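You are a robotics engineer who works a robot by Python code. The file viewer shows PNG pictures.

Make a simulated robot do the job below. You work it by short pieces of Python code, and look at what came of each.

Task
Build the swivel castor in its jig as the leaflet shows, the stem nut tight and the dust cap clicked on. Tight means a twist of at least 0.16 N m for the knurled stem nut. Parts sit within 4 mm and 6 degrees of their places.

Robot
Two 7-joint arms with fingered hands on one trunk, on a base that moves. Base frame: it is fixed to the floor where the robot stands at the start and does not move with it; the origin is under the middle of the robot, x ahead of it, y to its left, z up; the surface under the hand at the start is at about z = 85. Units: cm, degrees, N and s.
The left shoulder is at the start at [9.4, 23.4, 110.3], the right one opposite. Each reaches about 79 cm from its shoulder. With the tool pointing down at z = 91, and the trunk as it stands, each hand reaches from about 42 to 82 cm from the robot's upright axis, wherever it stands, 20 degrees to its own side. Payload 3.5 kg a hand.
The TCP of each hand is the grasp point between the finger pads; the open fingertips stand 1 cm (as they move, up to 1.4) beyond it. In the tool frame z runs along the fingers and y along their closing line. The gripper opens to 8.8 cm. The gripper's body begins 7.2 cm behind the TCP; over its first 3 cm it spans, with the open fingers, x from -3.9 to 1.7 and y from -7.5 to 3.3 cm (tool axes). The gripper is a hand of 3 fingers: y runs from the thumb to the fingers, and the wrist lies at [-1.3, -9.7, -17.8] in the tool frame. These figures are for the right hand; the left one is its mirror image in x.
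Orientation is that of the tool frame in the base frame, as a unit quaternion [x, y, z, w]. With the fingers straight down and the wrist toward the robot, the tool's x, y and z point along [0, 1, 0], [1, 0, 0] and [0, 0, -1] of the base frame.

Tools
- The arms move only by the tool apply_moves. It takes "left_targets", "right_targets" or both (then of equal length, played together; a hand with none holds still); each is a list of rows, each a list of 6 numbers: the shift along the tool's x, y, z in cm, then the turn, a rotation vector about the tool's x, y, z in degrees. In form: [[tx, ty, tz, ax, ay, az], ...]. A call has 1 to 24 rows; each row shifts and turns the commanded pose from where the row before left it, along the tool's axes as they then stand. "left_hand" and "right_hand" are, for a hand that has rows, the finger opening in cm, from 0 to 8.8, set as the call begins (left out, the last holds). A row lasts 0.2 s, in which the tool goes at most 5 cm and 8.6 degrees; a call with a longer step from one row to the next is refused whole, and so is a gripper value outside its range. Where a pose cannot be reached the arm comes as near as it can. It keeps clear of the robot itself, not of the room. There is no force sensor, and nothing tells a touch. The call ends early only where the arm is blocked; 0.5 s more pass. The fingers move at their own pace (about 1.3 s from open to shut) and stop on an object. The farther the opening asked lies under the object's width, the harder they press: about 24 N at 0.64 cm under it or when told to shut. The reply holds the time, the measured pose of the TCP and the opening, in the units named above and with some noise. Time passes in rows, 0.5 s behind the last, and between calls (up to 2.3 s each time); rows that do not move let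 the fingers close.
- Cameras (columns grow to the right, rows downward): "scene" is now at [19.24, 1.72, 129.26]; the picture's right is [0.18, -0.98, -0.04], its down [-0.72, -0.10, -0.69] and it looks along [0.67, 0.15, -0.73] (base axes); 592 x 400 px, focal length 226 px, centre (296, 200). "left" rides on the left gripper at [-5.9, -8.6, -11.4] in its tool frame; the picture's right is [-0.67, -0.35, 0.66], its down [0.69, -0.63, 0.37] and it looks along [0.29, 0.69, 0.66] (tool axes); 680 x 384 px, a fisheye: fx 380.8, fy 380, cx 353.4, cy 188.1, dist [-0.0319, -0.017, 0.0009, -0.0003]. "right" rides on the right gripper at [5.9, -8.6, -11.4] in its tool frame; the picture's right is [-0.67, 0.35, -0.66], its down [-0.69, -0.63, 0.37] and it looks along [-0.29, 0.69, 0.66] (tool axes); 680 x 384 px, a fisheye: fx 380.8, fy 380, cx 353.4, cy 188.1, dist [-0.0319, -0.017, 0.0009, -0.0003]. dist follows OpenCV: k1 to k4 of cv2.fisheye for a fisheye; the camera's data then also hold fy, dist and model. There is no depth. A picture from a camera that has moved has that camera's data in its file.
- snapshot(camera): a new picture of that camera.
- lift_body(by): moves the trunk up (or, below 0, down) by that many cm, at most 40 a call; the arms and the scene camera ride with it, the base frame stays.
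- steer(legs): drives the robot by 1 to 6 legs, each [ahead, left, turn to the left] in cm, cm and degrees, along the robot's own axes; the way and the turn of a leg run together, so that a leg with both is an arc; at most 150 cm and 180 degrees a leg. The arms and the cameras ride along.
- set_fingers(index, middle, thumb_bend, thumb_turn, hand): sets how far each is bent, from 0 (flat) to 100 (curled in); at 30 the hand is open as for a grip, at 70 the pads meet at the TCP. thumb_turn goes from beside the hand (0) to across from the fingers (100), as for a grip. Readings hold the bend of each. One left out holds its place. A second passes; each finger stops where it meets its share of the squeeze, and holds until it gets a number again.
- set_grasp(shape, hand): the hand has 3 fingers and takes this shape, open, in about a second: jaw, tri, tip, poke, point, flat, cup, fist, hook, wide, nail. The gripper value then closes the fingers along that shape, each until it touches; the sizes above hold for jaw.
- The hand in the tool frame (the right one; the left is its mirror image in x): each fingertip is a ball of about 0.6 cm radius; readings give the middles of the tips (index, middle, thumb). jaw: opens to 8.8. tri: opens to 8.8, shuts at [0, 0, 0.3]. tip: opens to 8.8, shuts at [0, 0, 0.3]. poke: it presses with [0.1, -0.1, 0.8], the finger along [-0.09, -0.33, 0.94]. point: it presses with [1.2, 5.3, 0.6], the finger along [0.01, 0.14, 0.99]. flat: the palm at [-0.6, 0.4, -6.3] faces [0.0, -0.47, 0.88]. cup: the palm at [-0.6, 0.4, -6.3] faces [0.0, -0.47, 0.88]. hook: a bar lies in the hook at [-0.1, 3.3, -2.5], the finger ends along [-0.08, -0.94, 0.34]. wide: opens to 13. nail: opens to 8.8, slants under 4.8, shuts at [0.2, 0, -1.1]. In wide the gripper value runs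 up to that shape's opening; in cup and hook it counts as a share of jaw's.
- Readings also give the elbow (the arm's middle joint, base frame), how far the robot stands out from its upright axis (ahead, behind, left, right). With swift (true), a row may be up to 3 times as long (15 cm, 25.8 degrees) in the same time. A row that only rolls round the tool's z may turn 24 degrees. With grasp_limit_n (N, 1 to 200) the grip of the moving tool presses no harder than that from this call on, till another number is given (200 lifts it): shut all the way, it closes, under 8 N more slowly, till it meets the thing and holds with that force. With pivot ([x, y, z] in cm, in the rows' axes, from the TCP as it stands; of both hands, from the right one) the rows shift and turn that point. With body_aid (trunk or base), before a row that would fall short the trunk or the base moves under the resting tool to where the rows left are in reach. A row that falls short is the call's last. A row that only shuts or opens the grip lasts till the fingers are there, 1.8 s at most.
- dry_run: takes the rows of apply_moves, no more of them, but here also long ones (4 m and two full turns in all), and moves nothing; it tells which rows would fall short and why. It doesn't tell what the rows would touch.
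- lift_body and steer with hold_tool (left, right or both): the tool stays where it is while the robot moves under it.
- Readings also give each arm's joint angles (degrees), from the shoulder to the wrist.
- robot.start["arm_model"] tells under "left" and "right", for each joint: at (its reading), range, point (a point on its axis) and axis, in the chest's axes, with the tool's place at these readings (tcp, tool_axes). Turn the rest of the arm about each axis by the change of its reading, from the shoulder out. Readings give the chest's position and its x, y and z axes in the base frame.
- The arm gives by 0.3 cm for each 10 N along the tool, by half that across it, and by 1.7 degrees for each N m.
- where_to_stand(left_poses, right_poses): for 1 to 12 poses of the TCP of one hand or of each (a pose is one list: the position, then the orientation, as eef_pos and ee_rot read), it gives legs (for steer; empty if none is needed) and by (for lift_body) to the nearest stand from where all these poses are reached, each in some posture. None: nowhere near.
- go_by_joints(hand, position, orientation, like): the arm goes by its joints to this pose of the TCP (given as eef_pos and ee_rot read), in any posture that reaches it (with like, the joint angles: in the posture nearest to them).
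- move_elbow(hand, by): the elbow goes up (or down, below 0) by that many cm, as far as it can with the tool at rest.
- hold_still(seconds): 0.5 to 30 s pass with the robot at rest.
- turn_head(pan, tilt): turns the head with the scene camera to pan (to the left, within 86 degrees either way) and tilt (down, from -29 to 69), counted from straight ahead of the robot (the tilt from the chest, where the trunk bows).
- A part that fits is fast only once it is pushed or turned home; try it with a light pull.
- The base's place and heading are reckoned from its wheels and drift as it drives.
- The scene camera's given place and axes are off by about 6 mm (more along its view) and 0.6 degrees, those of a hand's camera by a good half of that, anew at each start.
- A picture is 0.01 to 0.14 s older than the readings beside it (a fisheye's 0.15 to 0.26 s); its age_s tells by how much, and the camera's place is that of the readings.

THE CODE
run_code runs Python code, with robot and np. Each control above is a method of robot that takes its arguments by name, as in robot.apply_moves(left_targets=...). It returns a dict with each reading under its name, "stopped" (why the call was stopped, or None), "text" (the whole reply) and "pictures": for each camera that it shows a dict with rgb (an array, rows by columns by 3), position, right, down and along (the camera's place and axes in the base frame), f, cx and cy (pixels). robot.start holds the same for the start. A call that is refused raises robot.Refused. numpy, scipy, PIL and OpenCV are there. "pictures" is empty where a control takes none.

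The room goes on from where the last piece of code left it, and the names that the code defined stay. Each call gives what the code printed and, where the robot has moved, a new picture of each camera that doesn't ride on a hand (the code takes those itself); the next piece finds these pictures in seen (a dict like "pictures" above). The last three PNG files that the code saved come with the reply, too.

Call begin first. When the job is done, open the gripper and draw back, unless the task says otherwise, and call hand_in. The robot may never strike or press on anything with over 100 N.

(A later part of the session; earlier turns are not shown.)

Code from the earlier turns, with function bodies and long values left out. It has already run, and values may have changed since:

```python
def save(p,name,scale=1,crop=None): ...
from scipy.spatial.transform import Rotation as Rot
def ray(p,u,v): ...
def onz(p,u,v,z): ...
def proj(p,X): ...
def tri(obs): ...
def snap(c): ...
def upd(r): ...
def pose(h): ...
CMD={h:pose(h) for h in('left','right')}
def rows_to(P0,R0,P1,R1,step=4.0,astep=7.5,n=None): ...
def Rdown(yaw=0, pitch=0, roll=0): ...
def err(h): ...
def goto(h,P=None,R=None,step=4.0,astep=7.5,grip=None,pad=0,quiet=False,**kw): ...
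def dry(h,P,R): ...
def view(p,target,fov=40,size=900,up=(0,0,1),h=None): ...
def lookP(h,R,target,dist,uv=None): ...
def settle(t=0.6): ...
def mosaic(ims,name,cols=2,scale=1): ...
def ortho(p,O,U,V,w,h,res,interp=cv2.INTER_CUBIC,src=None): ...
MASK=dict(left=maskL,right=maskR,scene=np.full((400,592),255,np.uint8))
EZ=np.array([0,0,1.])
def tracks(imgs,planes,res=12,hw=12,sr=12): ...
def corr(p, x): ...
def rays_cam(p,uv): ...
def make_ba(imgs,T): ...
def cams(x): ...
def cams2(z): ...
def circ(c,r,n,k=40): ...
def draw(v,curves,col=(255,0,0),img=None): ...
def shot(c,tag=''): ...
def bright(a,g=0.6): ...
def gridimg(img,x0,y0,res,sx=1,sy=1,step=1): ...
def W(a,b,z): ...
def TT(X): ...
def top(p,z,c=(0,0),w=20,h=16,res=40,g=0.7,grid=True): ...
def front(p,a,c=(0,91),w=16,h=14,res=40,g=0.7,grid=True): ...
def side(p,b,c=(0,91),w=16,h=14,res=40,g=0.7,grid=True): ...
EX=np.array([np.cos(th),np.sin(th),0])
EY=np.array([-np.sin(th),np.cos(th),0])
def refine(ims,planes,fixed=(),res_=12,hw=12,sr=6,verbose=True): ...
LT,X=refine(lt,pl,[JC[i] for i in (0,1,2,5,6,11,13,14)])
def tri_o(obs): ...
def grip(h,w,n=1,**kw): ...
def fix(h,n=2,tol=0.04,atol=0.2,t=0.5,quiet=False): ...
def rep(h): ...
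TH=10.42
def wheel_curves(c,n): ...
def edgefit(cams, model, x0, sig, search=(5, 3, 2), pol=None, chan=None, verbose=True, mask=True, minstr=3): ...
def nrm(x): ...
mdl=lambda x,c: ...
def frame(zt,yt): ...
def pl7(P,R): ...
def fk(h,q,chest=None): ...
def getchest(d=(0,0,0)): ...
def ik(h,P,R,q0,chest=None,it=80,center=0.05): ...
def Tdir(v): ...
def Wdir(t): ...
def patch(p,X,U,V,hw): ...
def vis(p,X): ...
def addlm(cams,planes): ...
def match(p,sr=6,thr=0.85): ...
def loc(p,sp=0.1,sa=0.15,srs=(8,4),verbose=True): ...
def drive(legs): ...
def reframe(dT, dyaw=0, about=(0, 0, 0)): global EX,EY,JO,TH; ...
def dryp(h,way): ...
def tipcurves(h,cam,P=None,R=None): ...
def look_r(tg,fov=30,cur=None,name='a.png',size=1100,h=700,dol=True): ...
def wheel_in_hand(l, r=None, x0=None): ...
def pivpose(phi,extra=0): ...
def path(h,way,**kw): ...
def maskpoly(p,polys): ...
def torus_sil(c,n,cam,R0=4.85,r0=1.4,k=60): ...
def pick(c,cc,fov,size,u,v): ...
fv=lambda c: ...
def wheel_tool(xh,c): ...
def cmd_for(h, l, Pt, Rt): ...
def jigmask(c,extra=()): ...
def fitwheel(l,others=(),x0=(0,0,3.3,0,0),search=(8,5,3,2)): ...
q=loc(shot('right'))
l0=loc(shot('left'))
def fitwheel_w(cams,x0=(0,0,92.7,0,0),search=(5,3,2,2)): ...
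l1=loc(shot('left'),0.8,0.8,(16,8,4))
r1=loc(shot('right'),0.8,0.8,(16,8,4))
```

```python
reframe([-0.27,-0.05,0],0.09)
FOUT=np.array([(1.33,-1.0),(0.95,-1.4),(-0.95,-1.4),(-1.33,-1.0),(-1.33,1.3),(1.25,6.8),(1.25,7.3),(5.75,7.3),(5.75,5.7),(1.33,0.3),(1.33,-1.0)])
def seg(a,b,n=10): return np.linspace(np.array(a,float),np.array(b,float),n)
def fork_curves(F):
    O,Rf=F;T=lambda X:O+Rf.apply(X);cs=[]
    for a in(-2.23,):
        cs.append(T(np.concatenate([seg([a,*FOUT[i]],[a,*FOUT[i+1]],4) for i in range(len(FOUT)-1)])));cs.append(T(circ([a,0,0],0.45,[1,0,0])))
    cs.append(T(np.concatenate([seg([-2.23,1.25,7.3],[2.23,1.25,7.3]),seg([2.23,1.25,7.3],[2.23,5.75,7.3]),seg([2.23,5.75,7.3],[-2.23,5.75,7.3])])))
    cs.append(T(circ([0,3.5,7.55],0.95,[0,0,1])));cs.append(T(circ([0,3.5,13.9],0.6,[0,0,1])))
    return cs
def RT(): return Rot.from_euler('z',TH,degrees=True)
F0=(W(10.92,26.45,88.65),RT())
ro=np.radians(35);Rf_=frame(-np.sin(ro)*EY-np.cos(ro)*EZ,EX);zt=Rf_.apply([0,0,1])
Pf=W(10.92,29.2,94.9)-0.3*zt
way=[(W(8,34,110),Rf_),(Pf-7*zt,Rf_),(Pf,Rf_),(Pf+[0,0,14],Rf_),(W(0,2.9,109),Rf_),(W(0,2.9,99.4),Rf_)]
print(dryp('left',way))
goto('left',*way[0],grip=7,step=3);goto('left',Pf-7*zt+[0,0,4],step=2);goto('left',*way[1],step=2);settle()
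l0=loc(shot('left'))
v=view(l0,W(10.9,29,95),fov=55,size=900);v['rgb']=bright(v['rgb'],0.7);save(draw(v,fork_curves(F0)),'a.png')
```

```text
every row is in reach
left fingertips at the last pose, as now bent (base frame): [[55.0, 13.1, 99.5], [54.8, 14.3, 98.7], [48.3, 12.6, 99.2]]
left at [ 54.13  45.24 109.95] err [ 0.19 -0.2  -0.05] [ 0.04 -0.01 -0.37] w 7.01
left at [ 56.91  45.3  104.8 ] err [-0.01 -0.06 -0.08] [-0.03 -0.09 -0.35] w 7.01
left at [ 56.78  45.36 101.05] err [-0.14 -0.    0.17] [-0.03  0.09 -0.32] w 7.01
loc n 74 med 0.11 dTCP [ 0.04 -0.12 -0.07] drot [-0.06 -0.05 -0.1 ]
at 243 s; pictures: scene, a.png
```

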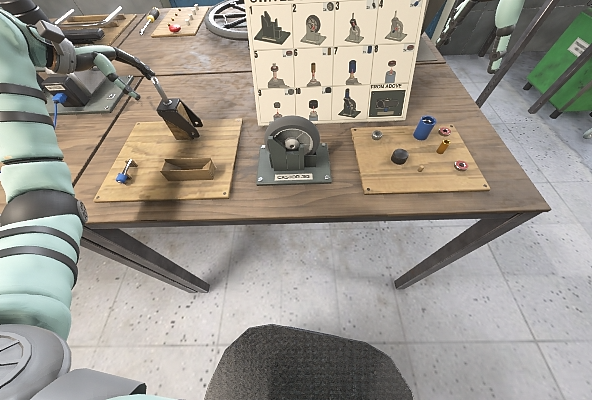

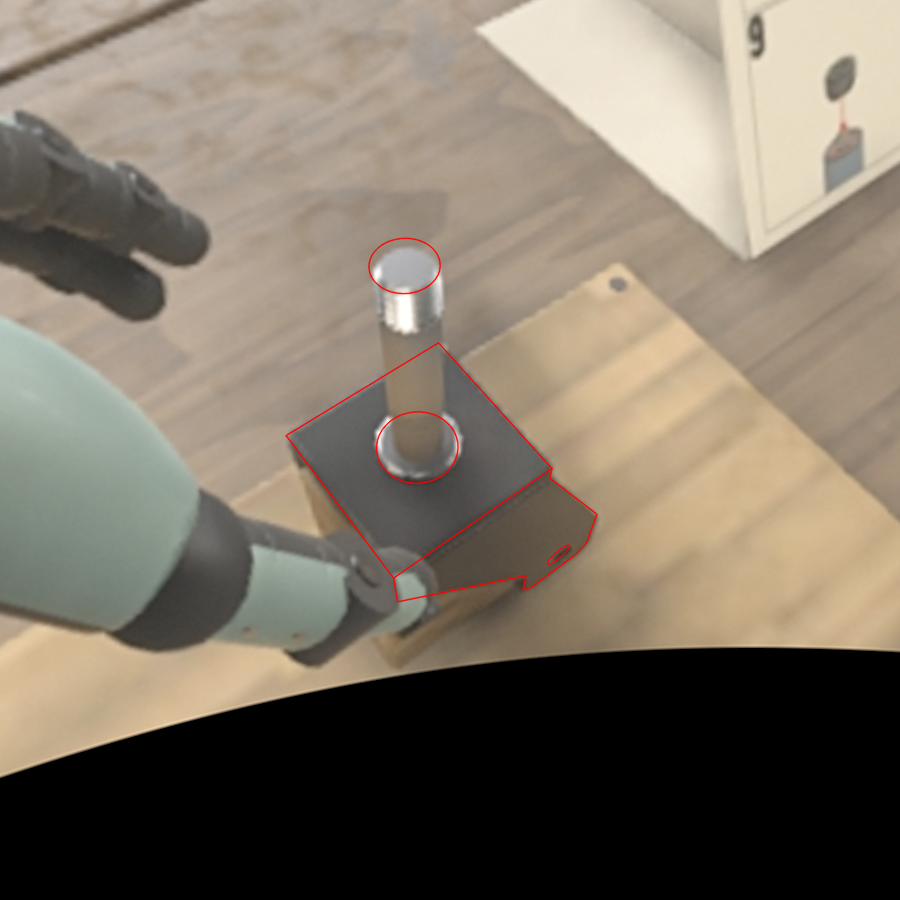

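```python
P,R=cmd_for('left',l0,Pf,Rf_)
goto('left',P,R,step=1.2);settle()
l0=loc(shot('left'));print('true',TT(l0['tcp'][0]),'want',TT(Pf))
P,R=cmd_for('left',l0,Pf,Rf_);goto('left',P,R,step=1.2,grip=5.6);settle()
l0=loc(shot('left'));print('true',TT(l0['tcp'][0]),'want',TT(Pf))
grip('left',0,grasp_limit_n=8);settle();rep('left')
l1=loc(shot('left'))
grip('left',0,grasp_limit_n=200);settle();rep('left')
l2=loc(shot('left'));out=[]
for l in (l1,l2):
    v=view(l,W(10.9,29,95),fov=60,size=750);v['rgb']=bright(v['rgb'],0.7);out.append(draw(v,fork_curves(F0)))
mosaic(out,'a.png')
```

```text
left at [57.64 41.52 95.02] err [ 0.04 -0.09 -0.08] [-0.22  0.2  -0.18] w 7.01
loc n 52 med 0.11 dTCP [-0.07  0.05 -0.02] drot [ 0.06 -0.16 -0.1 ]
true [10.87 29.55 95.02] want [10.92 29.37 95.15]
left at [57.73 41.43 95.14] err [ 0.05 -0.02 -0.08] [ 0.   -0.08 -0.26] w 5.92
loc n 55 med 0.11 dTCP [ 0.   -0.03  0.01] drot [ 0.07 -0.19 -0.09]
true [11.01 29.35 95.14] want [10.92 29.37 95.15]
left T [11.03 29.37 95.11] err [ 0.06 -0.03 -0.11] [-0.01 -0.07 -0.26] w 4.0 [[-0.74, 2.41, 0.24], [0.72, 2.37, 0.25], [0.04, -2.93, 0.16]]
loc n 53 med 0.11 dTCP [-0.01 -0.02 -0.01] drot [ 0.08 -0.19 -0.08]
left T [11.04 29.39 95.12] err [ 0.07 -0.01 -0.1 ] [-0.08  0.01 -0.29] w 3.46 [[-0.66, 2.35, 0.25], [0.66, 2.28, 0.36], [-0.01, -2.96, 0.33]]
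loc n 54 med 0.11 dTCP [-0.   -0.02  0.01] drot [ 0.08 -0.2  -0.08]
at 250 s; pictures: scene, a.png
```

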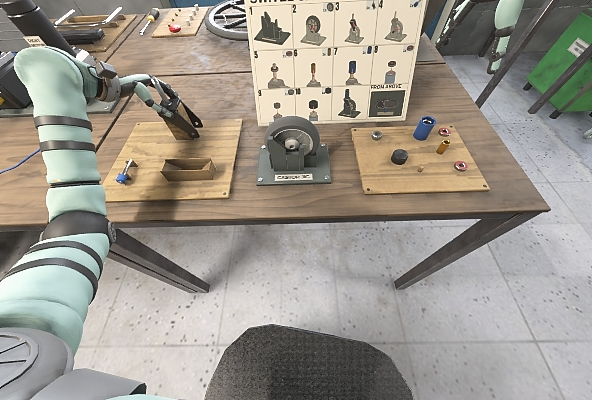

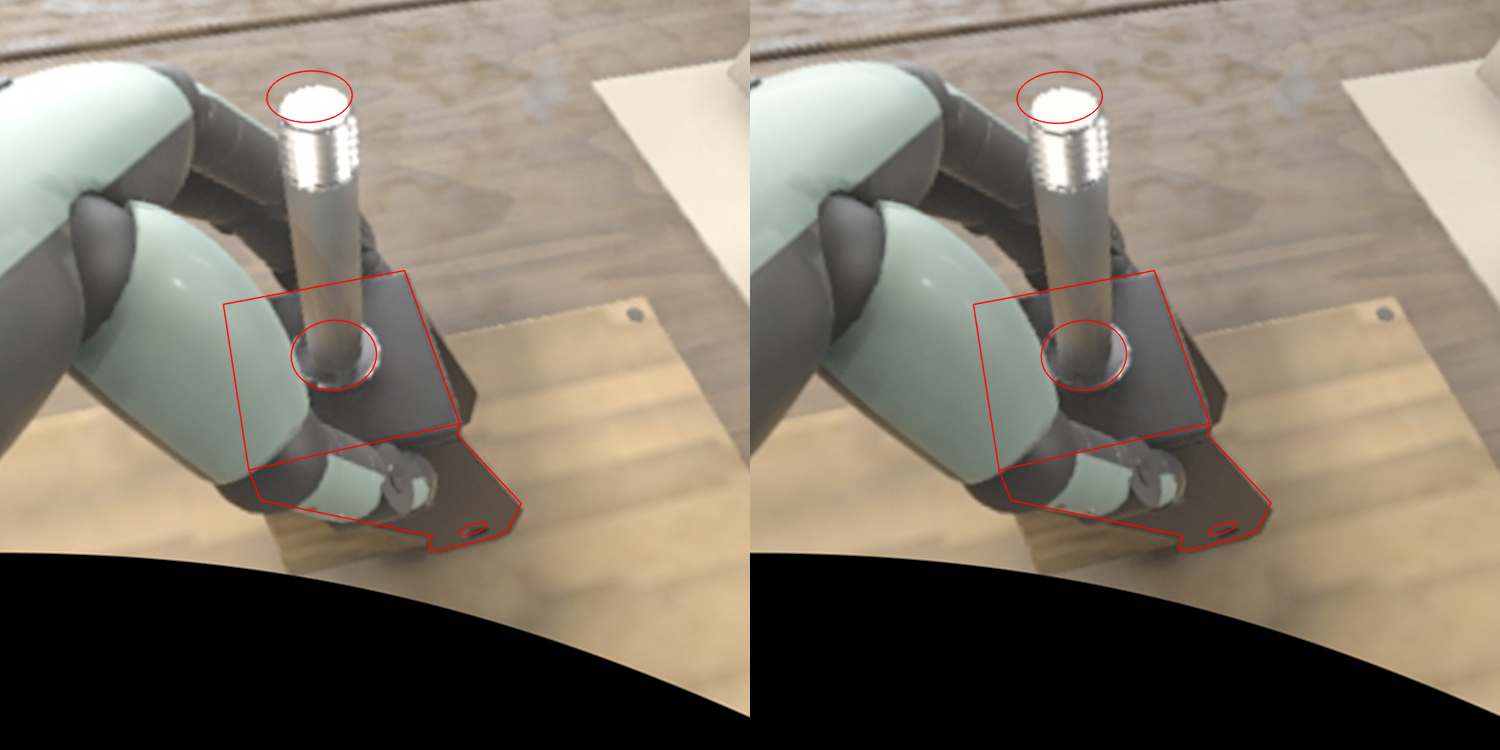

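```python
def in_tool(l,F): P,R=l['tcp'];return (R.inv().apply(F[0]-P),R.inv()*F[1])
def in_world(l,Ft): P,R=l['tcp'];return (P+R.apply(Ft[0]),R*Ft[1])
def tool_for(F,Ft): R=F[1]*Ft[1].inv();return F[0]-R.apply(Ft[0]),R
Ft=in_tool(l2,F0)
goto('left',CMD['left'][0]+[0,0,1.5],step=0.4);settle();rep('left')
l1=loc(shot('left'))
goto('left',CMD['left'][0]+[0,0,11.7],step=1.2);settle();rep('left')
l2=loc(shot('left'));out=[]
for l in (l1,l2):
    F=in_world(l,Ft)
    v=view(l,F[0]+F[1].apply([0,2.5,6]),fov=60,size=750);v['rgb']=bright(v['rgb'],0.7);out.append(draw(v,fork_curves(F)))
mosaic(out,'a.png')
```

```text
left at [57.69 41.45 96.69] err [ 0.01 -0.   -0.03] [-0.08 -0.01 -0.29] w 3.4
left T [10.98 29.41 96.69] err [ 0.01  0.01 -0.03] [-0.08  0.01 -0.29] w 3.4 [[-0.66, 2.35, 0.25], [0.66, 2.31, 0.39], [-0.06, -3.05, 0.27]]
loc n 58 med 0.12 dTCP [-0.01 -0.05  0.06] drot [-0.03 -0.18 -0.04]
left at [ 57.78  41.42 108.46] err [ 0.1  -0.03  0.04] [-0.15 -0.09 -0.27] w 3.35
left T [ 11.06  29.39 108.46] err [ 0.09 -0.01  0.04] [-0.17 -0.06 -0.27] w 3.36 [[-0.76, 2.35, 0.38], [0.66, 2.31, 0.39], [-0.14, -2.98, 0.35]]
loc n 146 med 0.1 dTCP [-0.04 -0.01 -0.04] drot [-0.08 -0.   -0.09]
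at 255 s; pictures: scene, a.png
```

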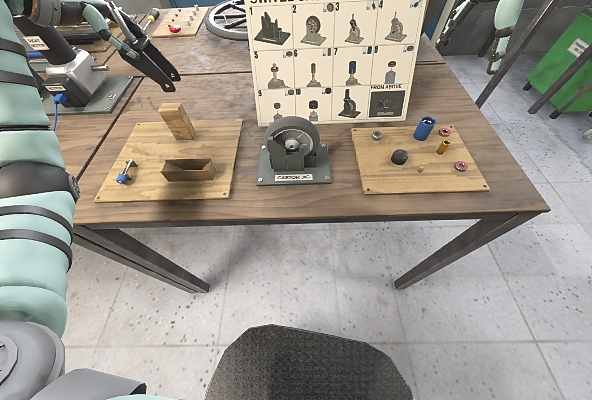

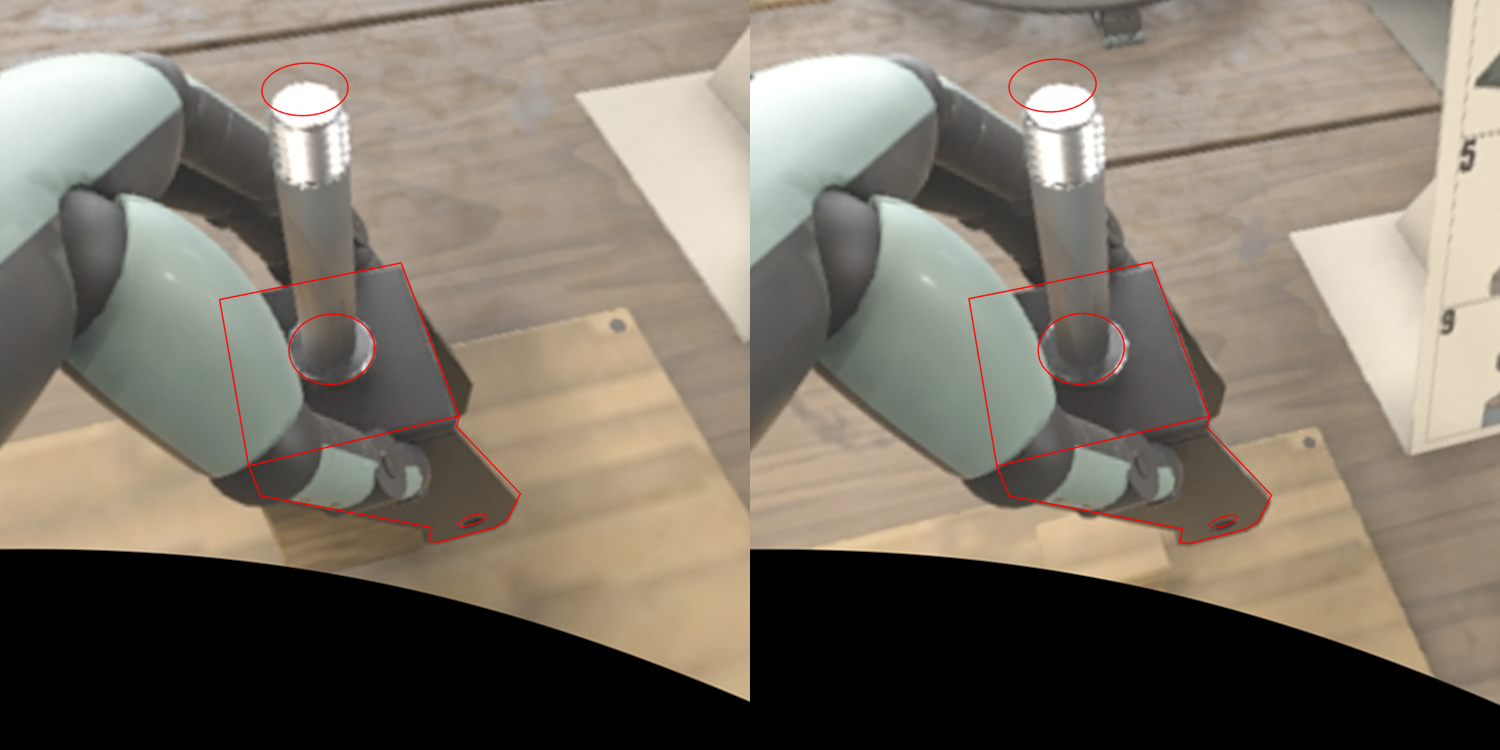

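```python
R=Rdown(80,28);P=lookP('right',R,W(0,1,96),31,(200,170));print(TT(P),dry('right',P,R)[:100])
goto('right',P+[0,0,3],R,step=3);goto('right',P,R)
P,R=cmd_for('left',l2,*tool_for((W(0,0,101.8),RT()),Ft))
path('left',[(P,R)],step=1.2);settle();rep('left')
def fork_model(F,c):
    O,Rf=F;T=lambda X:O+Rf.apply(X);cp=Rf.inv().apply(c['position']-O)
    cs=[]
    def S(a,b,n=14): return (T(seg(a,b,n+4)[2:-2]),0)
    if c['cam']=='left':
        cs+=[S([-2.23,-1.33,1.3],[-2.23,1.25,6.8]),S([-2.23,-1.33,-1.0],[-2.23,-1.33,1.3],5),S([-2.23,-0.95,-1.4],[-2.23,0.95,-1.4],8),S([-2.23,1.33,0.3],[-2.23,3.0,2.35],8)]
        cs+=[S([2.23,1.25,7.3],[2.23,2.6,7.3],6),S([1.85,-1.33,1.3],[1.85,0.2,4.6],8),S([-1.8,1.25,7.3],[0.3,1.25,7.3],8)]
    else:
        cs+=[S([-2.23,-1.33,1.3],[-2.23,1.25,6.8]),S([2.23,-1.33,1.3],[2.23,1.25,6.8]),S([-2.23,1.33,0.3],[-2.23,4.5,4.2])]
    for z0,z1,r in((8.2,11.8,0.57),):
        d=cp[:2]-[0,3.5];L=np.linalg.norm(d);u=d/L;w=np.array([-u[1],u[0]])
        for s in(1,-1):
            o=np.array([0,3.5])+r*(s*w*np.sqrt(1-(r/L)**2)+u*r/L);cs.append(S([*o,z0],[*o,z1]))
    return cs
def showfork(cams,F,name='a.png'):
    out=[]
    for c in cams:
        tg=F[0]+F[1].apply([0,2,5.5])
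        v=view(c,tg,fov=2*np.degrees(np.arctan(9/np.linalg.norm(tg-c['position']))),size=800);v['rgb']=bright(v['rgb'],0.65)
        cur=fork_curves(F)
        if c['cam']=='right': cur.append(F[0]+F[1].apply(np.concatenate([seg([2.23,*FOUT[i]],[2.23,*FOUT[i+1]],4) for i in range(len(FOUT)-1)])))
        out.append(draw(v,cur))
    mosaic(out,name)
l0=loc(shot('left'));q=loc(shot('right'))
F=in_world(l0,Ft);print(TT(F[0]),np.degrees((RT().inv()*F[1]).as_rotvec()));showfork([l0,q],F)
```

```text
[  1.73 -14.6  105.66] every row is in reach
right fingertips at the last pose, as now bent (base frame): [[56.8, 1.0, 107.
right at [ 56.66  -3.4  108.84] err [0.18 0.1  0.18] [-0.13 -0.08 -0.07] w 8.81
right at [ 56.58  -3.56 105.81] err [ 0.1  -0.06  0.15] [-0.14 -0.16 -0.21] w 8.81
left T [  0.14   2.93 108.39] err [ 0.08 -0.    0.11] [-0.25  0.05 -0.25] w 3.36 [[-0.76, 2.35, 0.38], [0.72, 2.37, 0.33], [-0.14, -2.98, 0.35]]
loc n 105 med 0.08 dTCP [-0.03 -0.1   0.02] drot [ 0.05 -0.1  -0.11]
loc n 78 med 0.14 dTCP [-0.05  0.01  0.05] drot [-0.02 -0.04 -0.21]
[ -0.    -0.08 101.94] [0.04 0.01 0.  ]
at 264 s; pictures: scene, a.png
```

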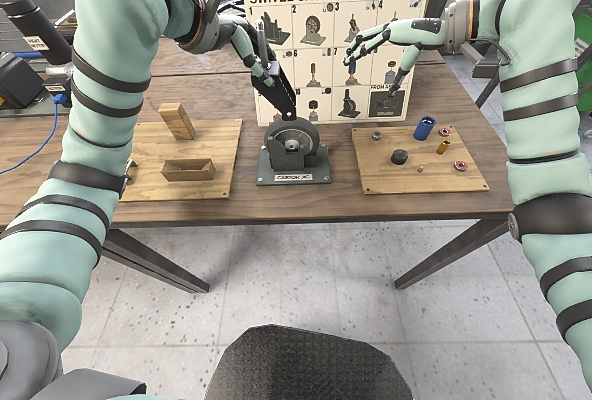

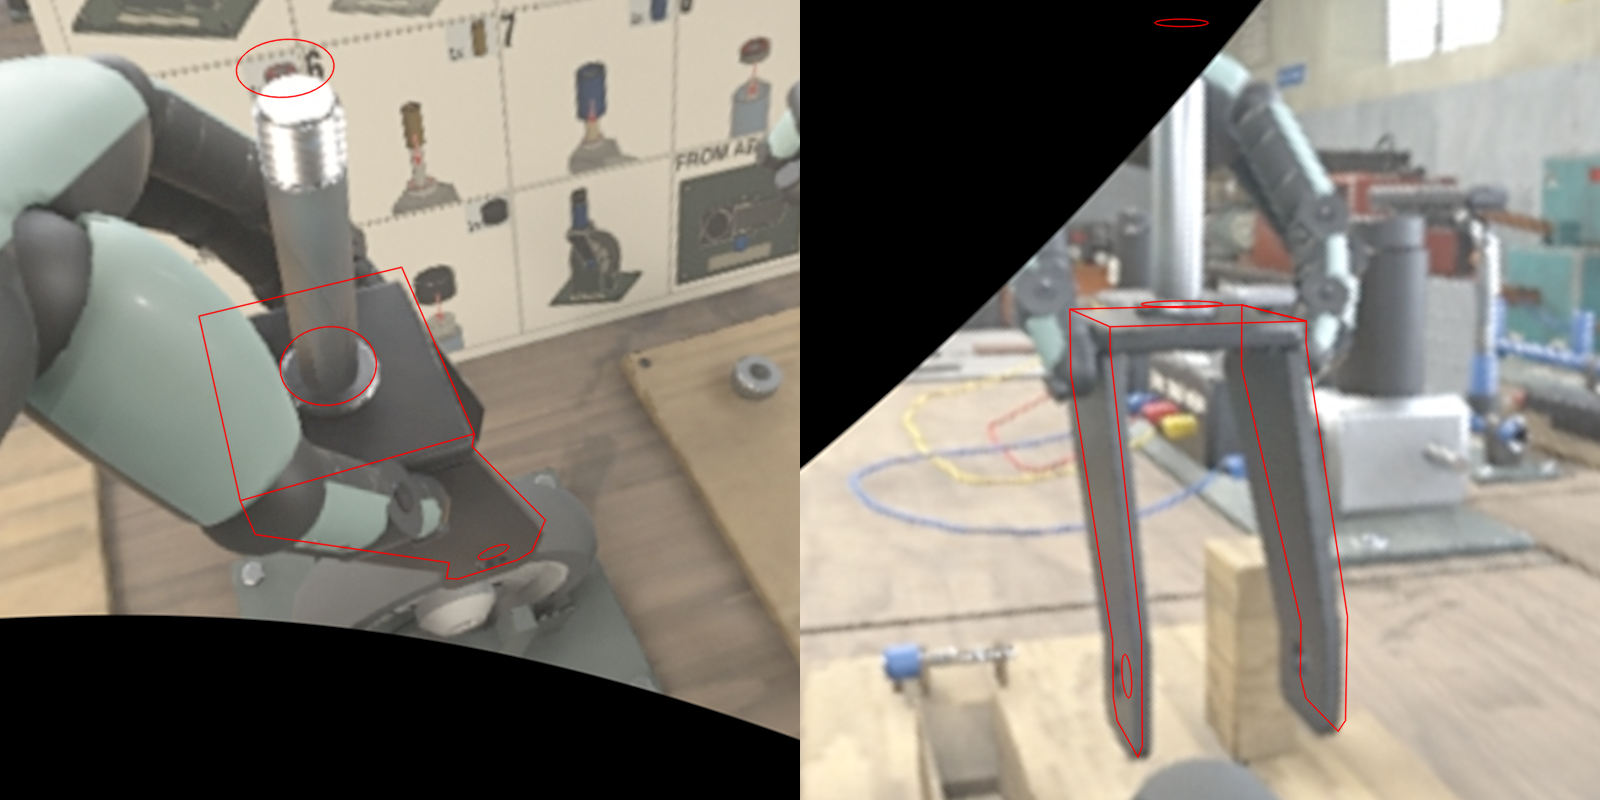

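```python
def fork_model(F,c):
    O,Rf=F;T=lambda X:O+Rf.apply(X);cp=Rf.inv().apply(c['position']-O)
    cs=[]
    def S(a,b,n=14): return (T(seg(a,b,n+4)[2:-2]),0)
    if c['cam']=='left':
        cs+=[S([-2.23,-1.33,1.3],[-2.23,1.25,6.8]),S([-2.23,-1.33,-1.0],[-2.23,-1.33,1.3],5),S([-2.23,-0.95,-1.4],[-2.23,0.95,-1.4],8),S([-2.23,1.33,0.3],[-2.23,2.4,1.6],6)]
        cs+=[S([2.2,1.25,7.25],[2.2,2.2,7.25],6),S([0.6,1.25,7.25],[2.2,1.25,7.25],6)]
    else:
        for a in(-2.23,1.85): cs+=[S([a,1.33,0.3],[a,4.5,4.2]),S([a,1.33,-1],[a,1.33,0.3],4)]
        for a in(-1.85,2.23): cs+=[S([a,-1.33,1.3],[a,0.8,5.85]),S([a,-1.33,-1],[a,-1.33,1.3],6)]
        cs+=[S([-1.6,1.25,6.8],[0.2,1.25,6.8],8),S([-2.23,-0.95,-1.4],[-2.23,0.95,-1.4],4),S([1.85,-0.95,-1.4],[1.85,0.95,-1.4],4)]
    for z0,z1,r in((9.5,12,0.57),):
        d=cp[:2]-[0,3.5];L=np.linalg.norm(d);u=d/L;w=np.array([-u[1],u[0]])
        for s in(1,-1):
            o=np.array([0,3.5])+r*(s*w*np.sqrt(1-(r/L)**2)+u*r/L);cs.append(S([*o,z0],[*o,z1]))
    return cs
def pert(F,x,c=(0,2.75,6.2)):
    R=F[1]*Rot.from_rotvec(np.radians(x[3:6]));C=F[0]+F[1].apply(np.array(c)+x[:3]);return (C-R.apply(c),R)
def fitfork(cams,F,search=(6,4,2,2),x0=np.zeros(6)):
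    x=edgefit(cams,lambda x,c:fork_model(pert(F,x),c),x0,[0.3]*3+[2]*3,search=search,minstr=5)
    F=pert(F,x);print('fork',TT(F[0]),np.degrees((RT().inv()*F[1]).as_rotvec()));showfork(cams,F);return F
F=fitfork([l0,q],F,x0=np.array([-0.18,-0.05,-0.08,0,0,0]));Ft=in_tool(l0,F)
```

```text
fit [-0.13  0.02 -0.11  0.55  0.18 -0.45] n 179 med 0.52
fork [ -0.17   0.   101.8 ] [ 0.6   0.19 -0.44]
at 264 s; pictures: a.png
```

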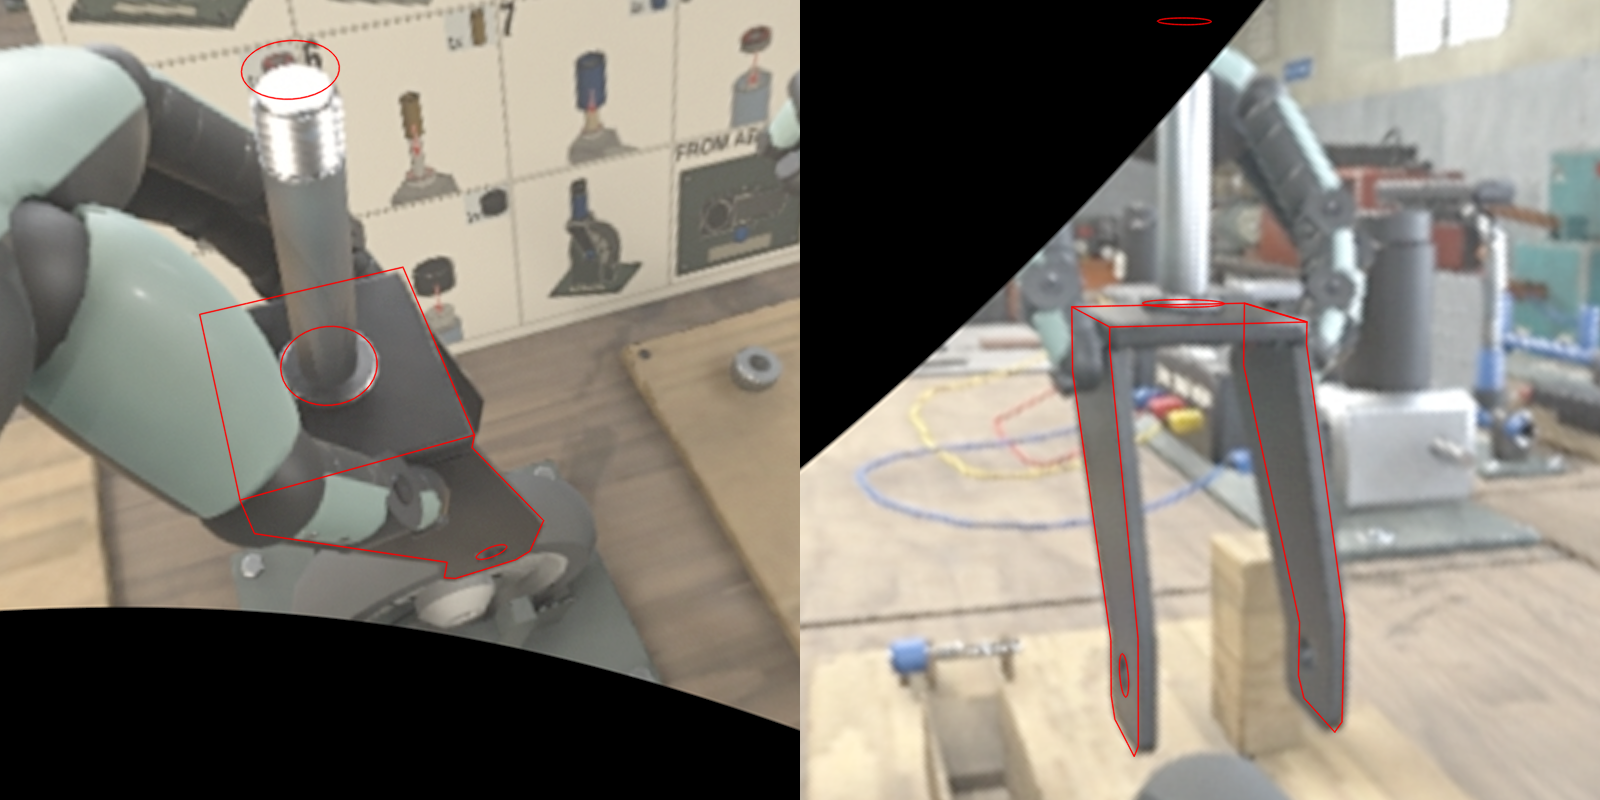

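```python
def fork_to(zc,a=0.02,b=0,step=0.7,fit=True):
    global l0,q,F,Ft
    P,R=cmd_for('left',l0,*tool_for((W(a,b,zc),RT()),Ft))
    P1=P.copy();P1[2]=max(P[2],CMD['left'][0][2]-0.3)
    path('left',[(P1,R),(P,R)],step=step);settle();rep('left')
    l0=loc(shot('left'));q=loc(shot('right'))
    F=in_world(l0,Ft)
    if fit: F=fitfork([l0,q],F,search=(4,2,2));Ft=in_tool(l0,F)
    else: print('fork(pred)',TT(F[0]));showfork([l0,q],F)
fork_to(99.5)
fork_to(96.2,fit=False)
```

```text
left T [  0.18   2.86 105.98] err [-0.03 -0.14  0.03] [ 0.26  0.5  -0.17] w 3.36 [[-0.69, 2.26, 0.28], [0.72, 2.37, 0.33], [-0.06, -3.0, 0.31]]
loc n 101 med 0.07 dTCP [-0.04 -0.06 -0.02] drot [ 0.06 -0.16  0.  ]
loc n 80 med 0.13 dTCP [-0.05  0.01  0.05] drot [-0.01 -0.05 -0.21]
fit [ 0.09  0.13  0.11  0.88 -0.95 -1.44] n 151 med 0.47
fork [-0.01  0.18 99.41] [ 1.4  -0.55 -1.26]
left T [  0.28   2.95 102.77] err [ 0.04 -0.04  0.1 ] [ 0.09 -0.02 -0.13] w 3.36 [[-0.8, 2.31, 0.37], [0.72, 2.37, 0.33], [-0.15, -3.02, 0.29]]
loc n 91 med 0.08 dTCP [-0.11  0.    0.04] drot [ 0.07 -0.16 -0.06]
loc n 77 med 0.13 dTCP [-0.04  0.    0.05] drot [-0.   -0.03 -0.2 ]
fork(pred) [ 0.07  0.15 96.34]
at 268 s; pictures: scene, a.png
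```

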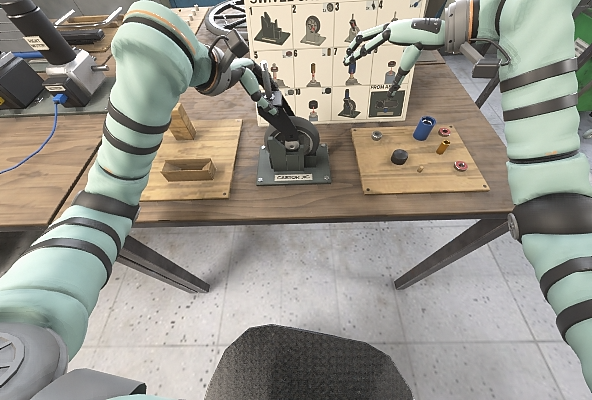

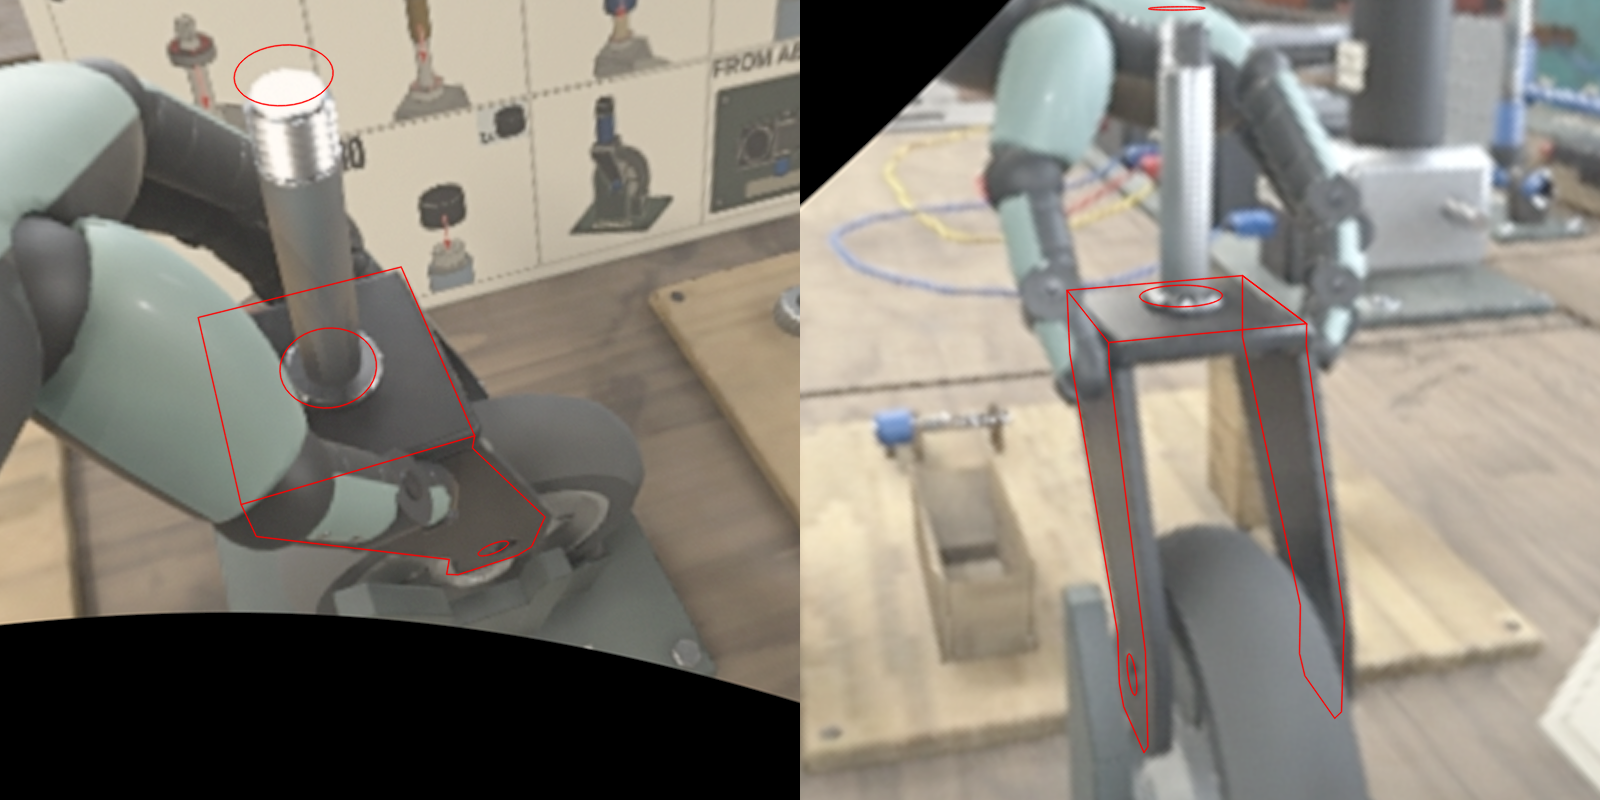

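```python
fork_to(94.4,a=-0.03,b=0.05,step=0.4,fit=False)
fork_to(93.3,a=-0.03,b=0.05,step=0.3,fit=False)
```

```text
left T [  0.33   2.87 100.8 ] err [0.13 0.   0.06] [-0.2   0.01 -0.06] w 3.34 [[-0.86, 2.32, 0.27], [0.72, 2.37, 0.33], [0.05, -2.95, 0.27]]
loc n 73 med 0.08 dTCP [-0.17 -0.08 -0.05] drot [-0.03 -0.03 -0.07]
loc n 71 med 0.13 dTCP [-0.04 -0.    0.05] drot [ 0.01 -0.02 -0.19]
fork(pred) [-0.01 -0.04 94.3 ]
left T [ 0.22  2.87 99.95] err [ 0.05 -0.04  0.19] [-0.08  0.24 -0.2 ] w 3.34 [[-0.84, 2.33, 0.41], [0.72, 2.37, 0.33], [-0.03, -2.94, 0.33]]
loc n 72 med 0.09 dTCP [-0.11  0.02 -0.  ] drot [ 0.01 -0.1  -0.08]
loc n 71 med 0.13 dTCP [-0.04 -0.01  0.04] drot [ 0.01 -0.03 -0.2 ]
fork(pred) [-0.07  0.12 93.46]
at 272 s; pictures: scene, a.png
```

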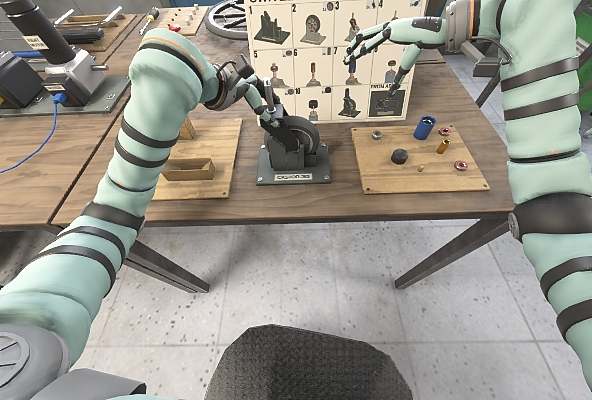

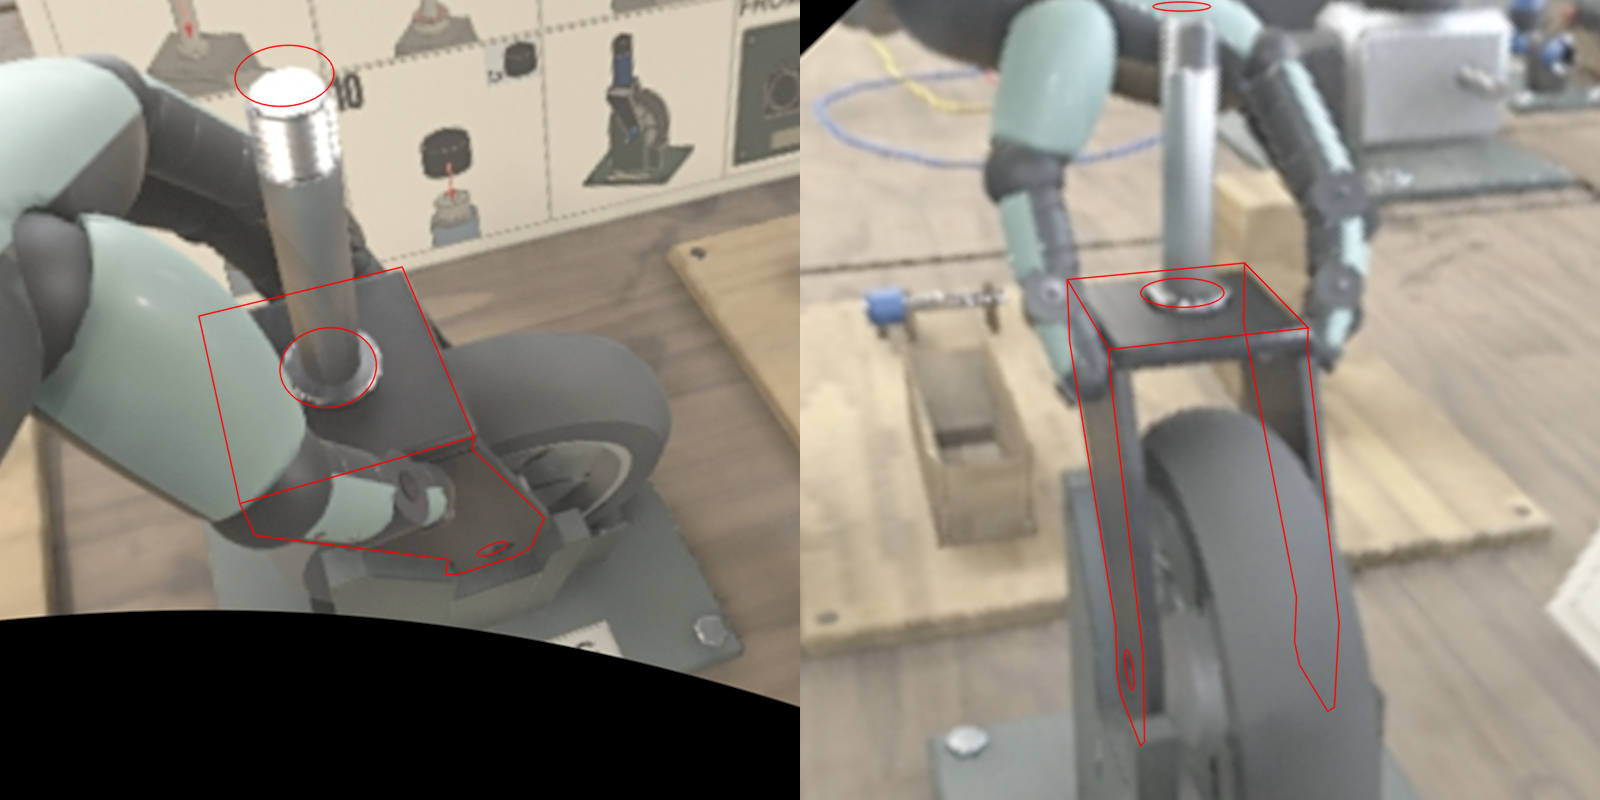

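```python
fork_to(92.75,a=-0.05,b=0.05,step=0.2,fit=False)
showfork([l0,q],F,'b.png')
grip('left',5.3);grip('left',7);settle();rep('left')
goto('left',CMD['left'][0]-7*zt,step=1.2);settle()
l0=loc(shot('left'));q=loc(shot('right'))
F=(W(0,0,92.94),RT());showfork([l0,q],F)
```

```text
left T [ 0.23  2.82 99.33] err [ 0.06 -0.04  0.29] [ 0.14 -0.14 -0.18] w 3.36 [[-0.84, 2.37, 0.32], [0.72, 2.37, 0.33], [-0.03, -2.94, 0.33]]
loc n 70 med 0.09 dTCP [ 0.03 -0.1  -0.01] drot [-0.05 -0.11  0.04]
loc n 70 med 0.13 dTCP [ 0.01 -0.02  0.05] drot [ 0.08 -0.08 -0.16]
fork(pred) [ 0.15 -0.05 92.83]
left T [ 0.18  2.84 99.13] err [ 0.02 -0.01  0.09] [ 0.21 -0.17  0.  ] w 7.06 [[-0.72, 4.02, 0.35], [0.82, 4.06, 0.32], [0.07, -4.21, 0.34]]
left at [ 51.08  17.29 105.02] err [-0.01 -0.06  0.25] [ 0.24 -0.13  0.  ] w 7.06
loc n 117 med 0.1 dTCP [-0.07  0.07 -0.02] drot [ 0.07 -0.09 -0.01]
loc n 76 med 0.13 dTCP [-0.    0.    0.07] drot [ 0.05 -0.1  -0.17]
at 279 s; pictures: scene, b.png, a.png
```

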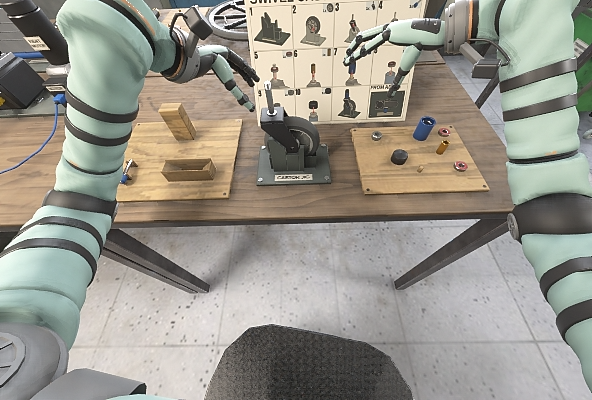

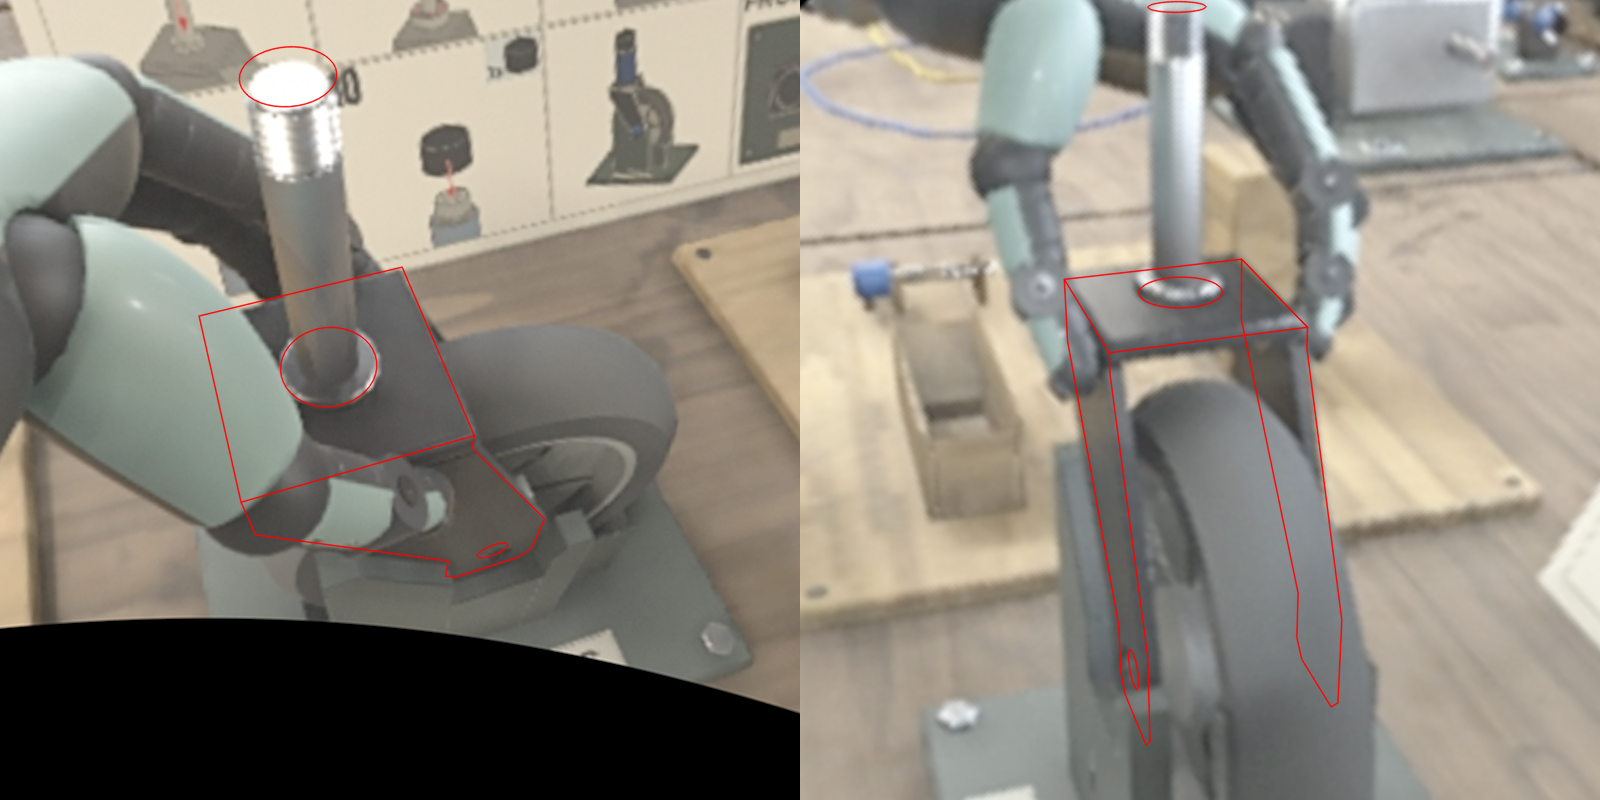

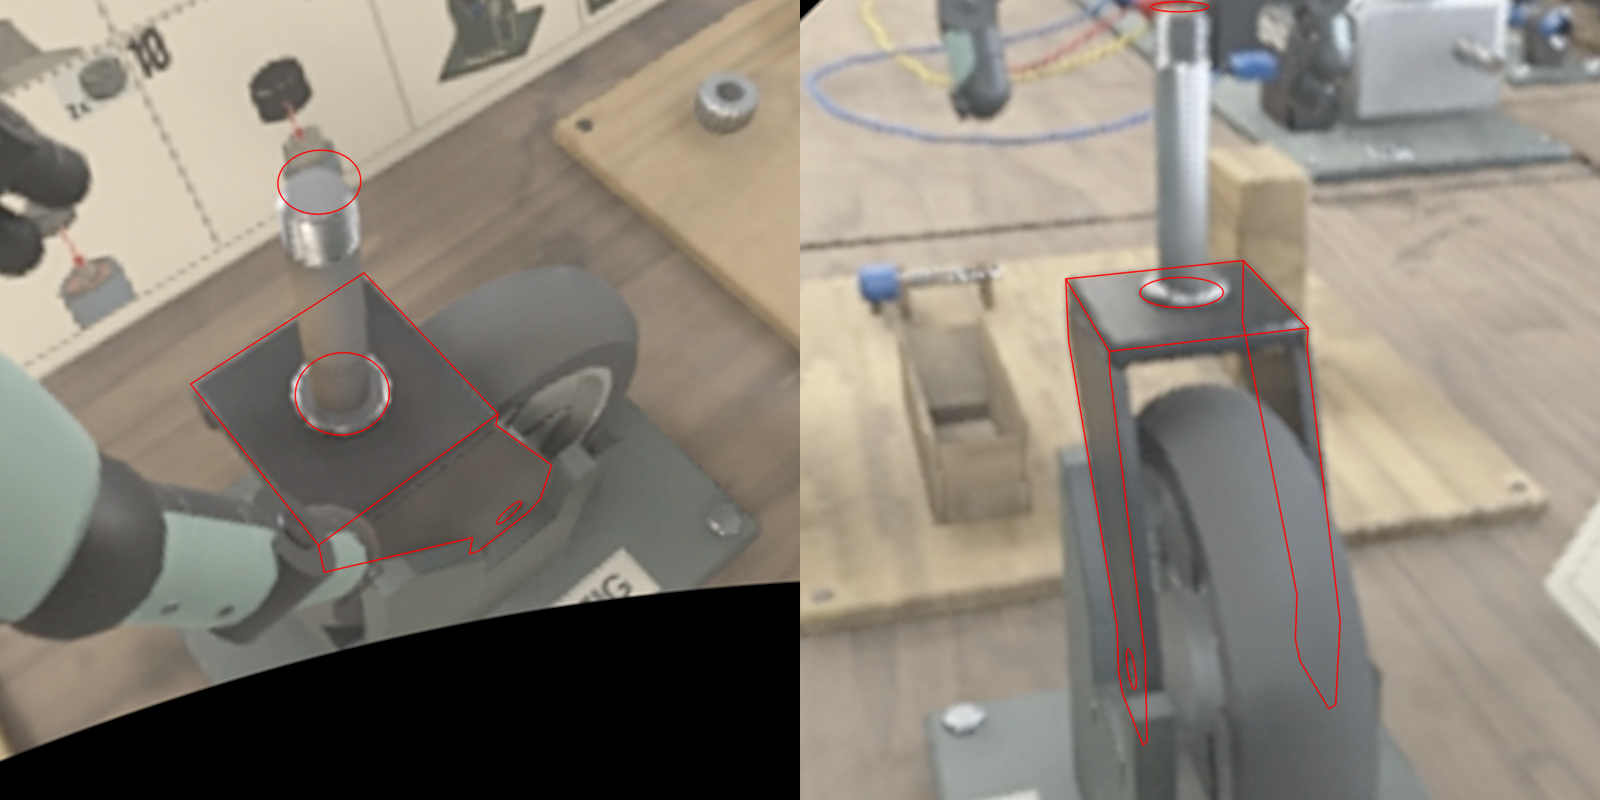

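```python
def cyl_sil(c,A,B,r,n=12):
    A=np.array(A,float);B=np.array(B,float);d=(B-A)/np.linalg.norm(B-A)
    o=c['position']-A;o=o-d*(o@d);L=np.linalg.norm(o);u=o/L;w=np.cross(d,u)
    return [seg(A+k,B+k,n) for k in (r*(s*w*np.sqrt(1-(r/L)**2)+u*r/L) for s in(1,-1))]
def pinpose(x): # head front-face centre, yaw, pitch
    d=EX+np.tan(np.radians(x[3]))*EY+np.tan(np.radians(x[4]))*EZ;return W(*x[:3]),d/np.linalg.norm(d)
def pin_curves(c,H,d):
    return cyl_sil(c,H-1.85*d,H,0.9)+cyl_sil(c,H,H+4.7*d,0.4)+[circ(H,0.9,d),circ(H-1.85*d,0.7,d),circ(H+5.1*d,0.2,d)]
def mdl(x,c):
    H,d=pinpose(x);return [(k,0) for k in cyl_sil(c,H-1.5*d,H-0.2*d,x[5],8)+cyl_sil(c,H+0.8*d,H+3.8*d,x[6],12)]
cs=[LT[i] for i in(5,9,10,11)]
xp=edgefit(cs,mdl,[-4.0,40.87,87.8,0,0,0.9,0.4],[0.01,0.3,0.5,2,2,0.1,0.1],search=(3,2,1.5))
H,d=pinpose(xp);out=[]
for c in cs:
    v=view(c,H+1.5*d,fov=18,size=550);out.append(draw(v,pin_curves(v,H,d)))
mosaic(out,'a.png')
def Rpin(pt): return frame(np.sin(np.radians(pt))*EX-np.cos(np.radians(pt))*EZ,-EY)
for pt in (35,50):
    R=Rpin(pt)
    print(pt,dryp('left',[(W(-4,30,106),Rdown(TH-45)),(W(-5,40.9,97),R),(W(-5,40.9,88),R),(W(-9,30,98),R),(W(-9,0,93),R),(W(-3.3,0,93),R)]))
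```

```text
fit [-4.   40.89 87.61  0.48  2.02  0.89  0.33] n 148 med 0.28
35 every row is in reach
left fingertips at the last pose, as now bent (base frame): [[49.3, 6.0, 92.4], [50.4, 6.1, 93.3], [48.3, 14.2, 92.9]]
50 left hand would fall short: row 18, 19, 20 (row 18: joint 4 at its end (1 is at the shoulder); short by 0.6 cm and 0.0 degrees; another posture of the arm reaches the last pose; with body_aid the robot looks for a place from which the rows are in reach)
left fingertips at the last pose, as now bent (base frame): [[49.5, 6.0, 92.3], [50.4, 6.1, 93.5], [48.4, 14.2, 92.9]]
at 279 s; pictures: scene, a.png
```

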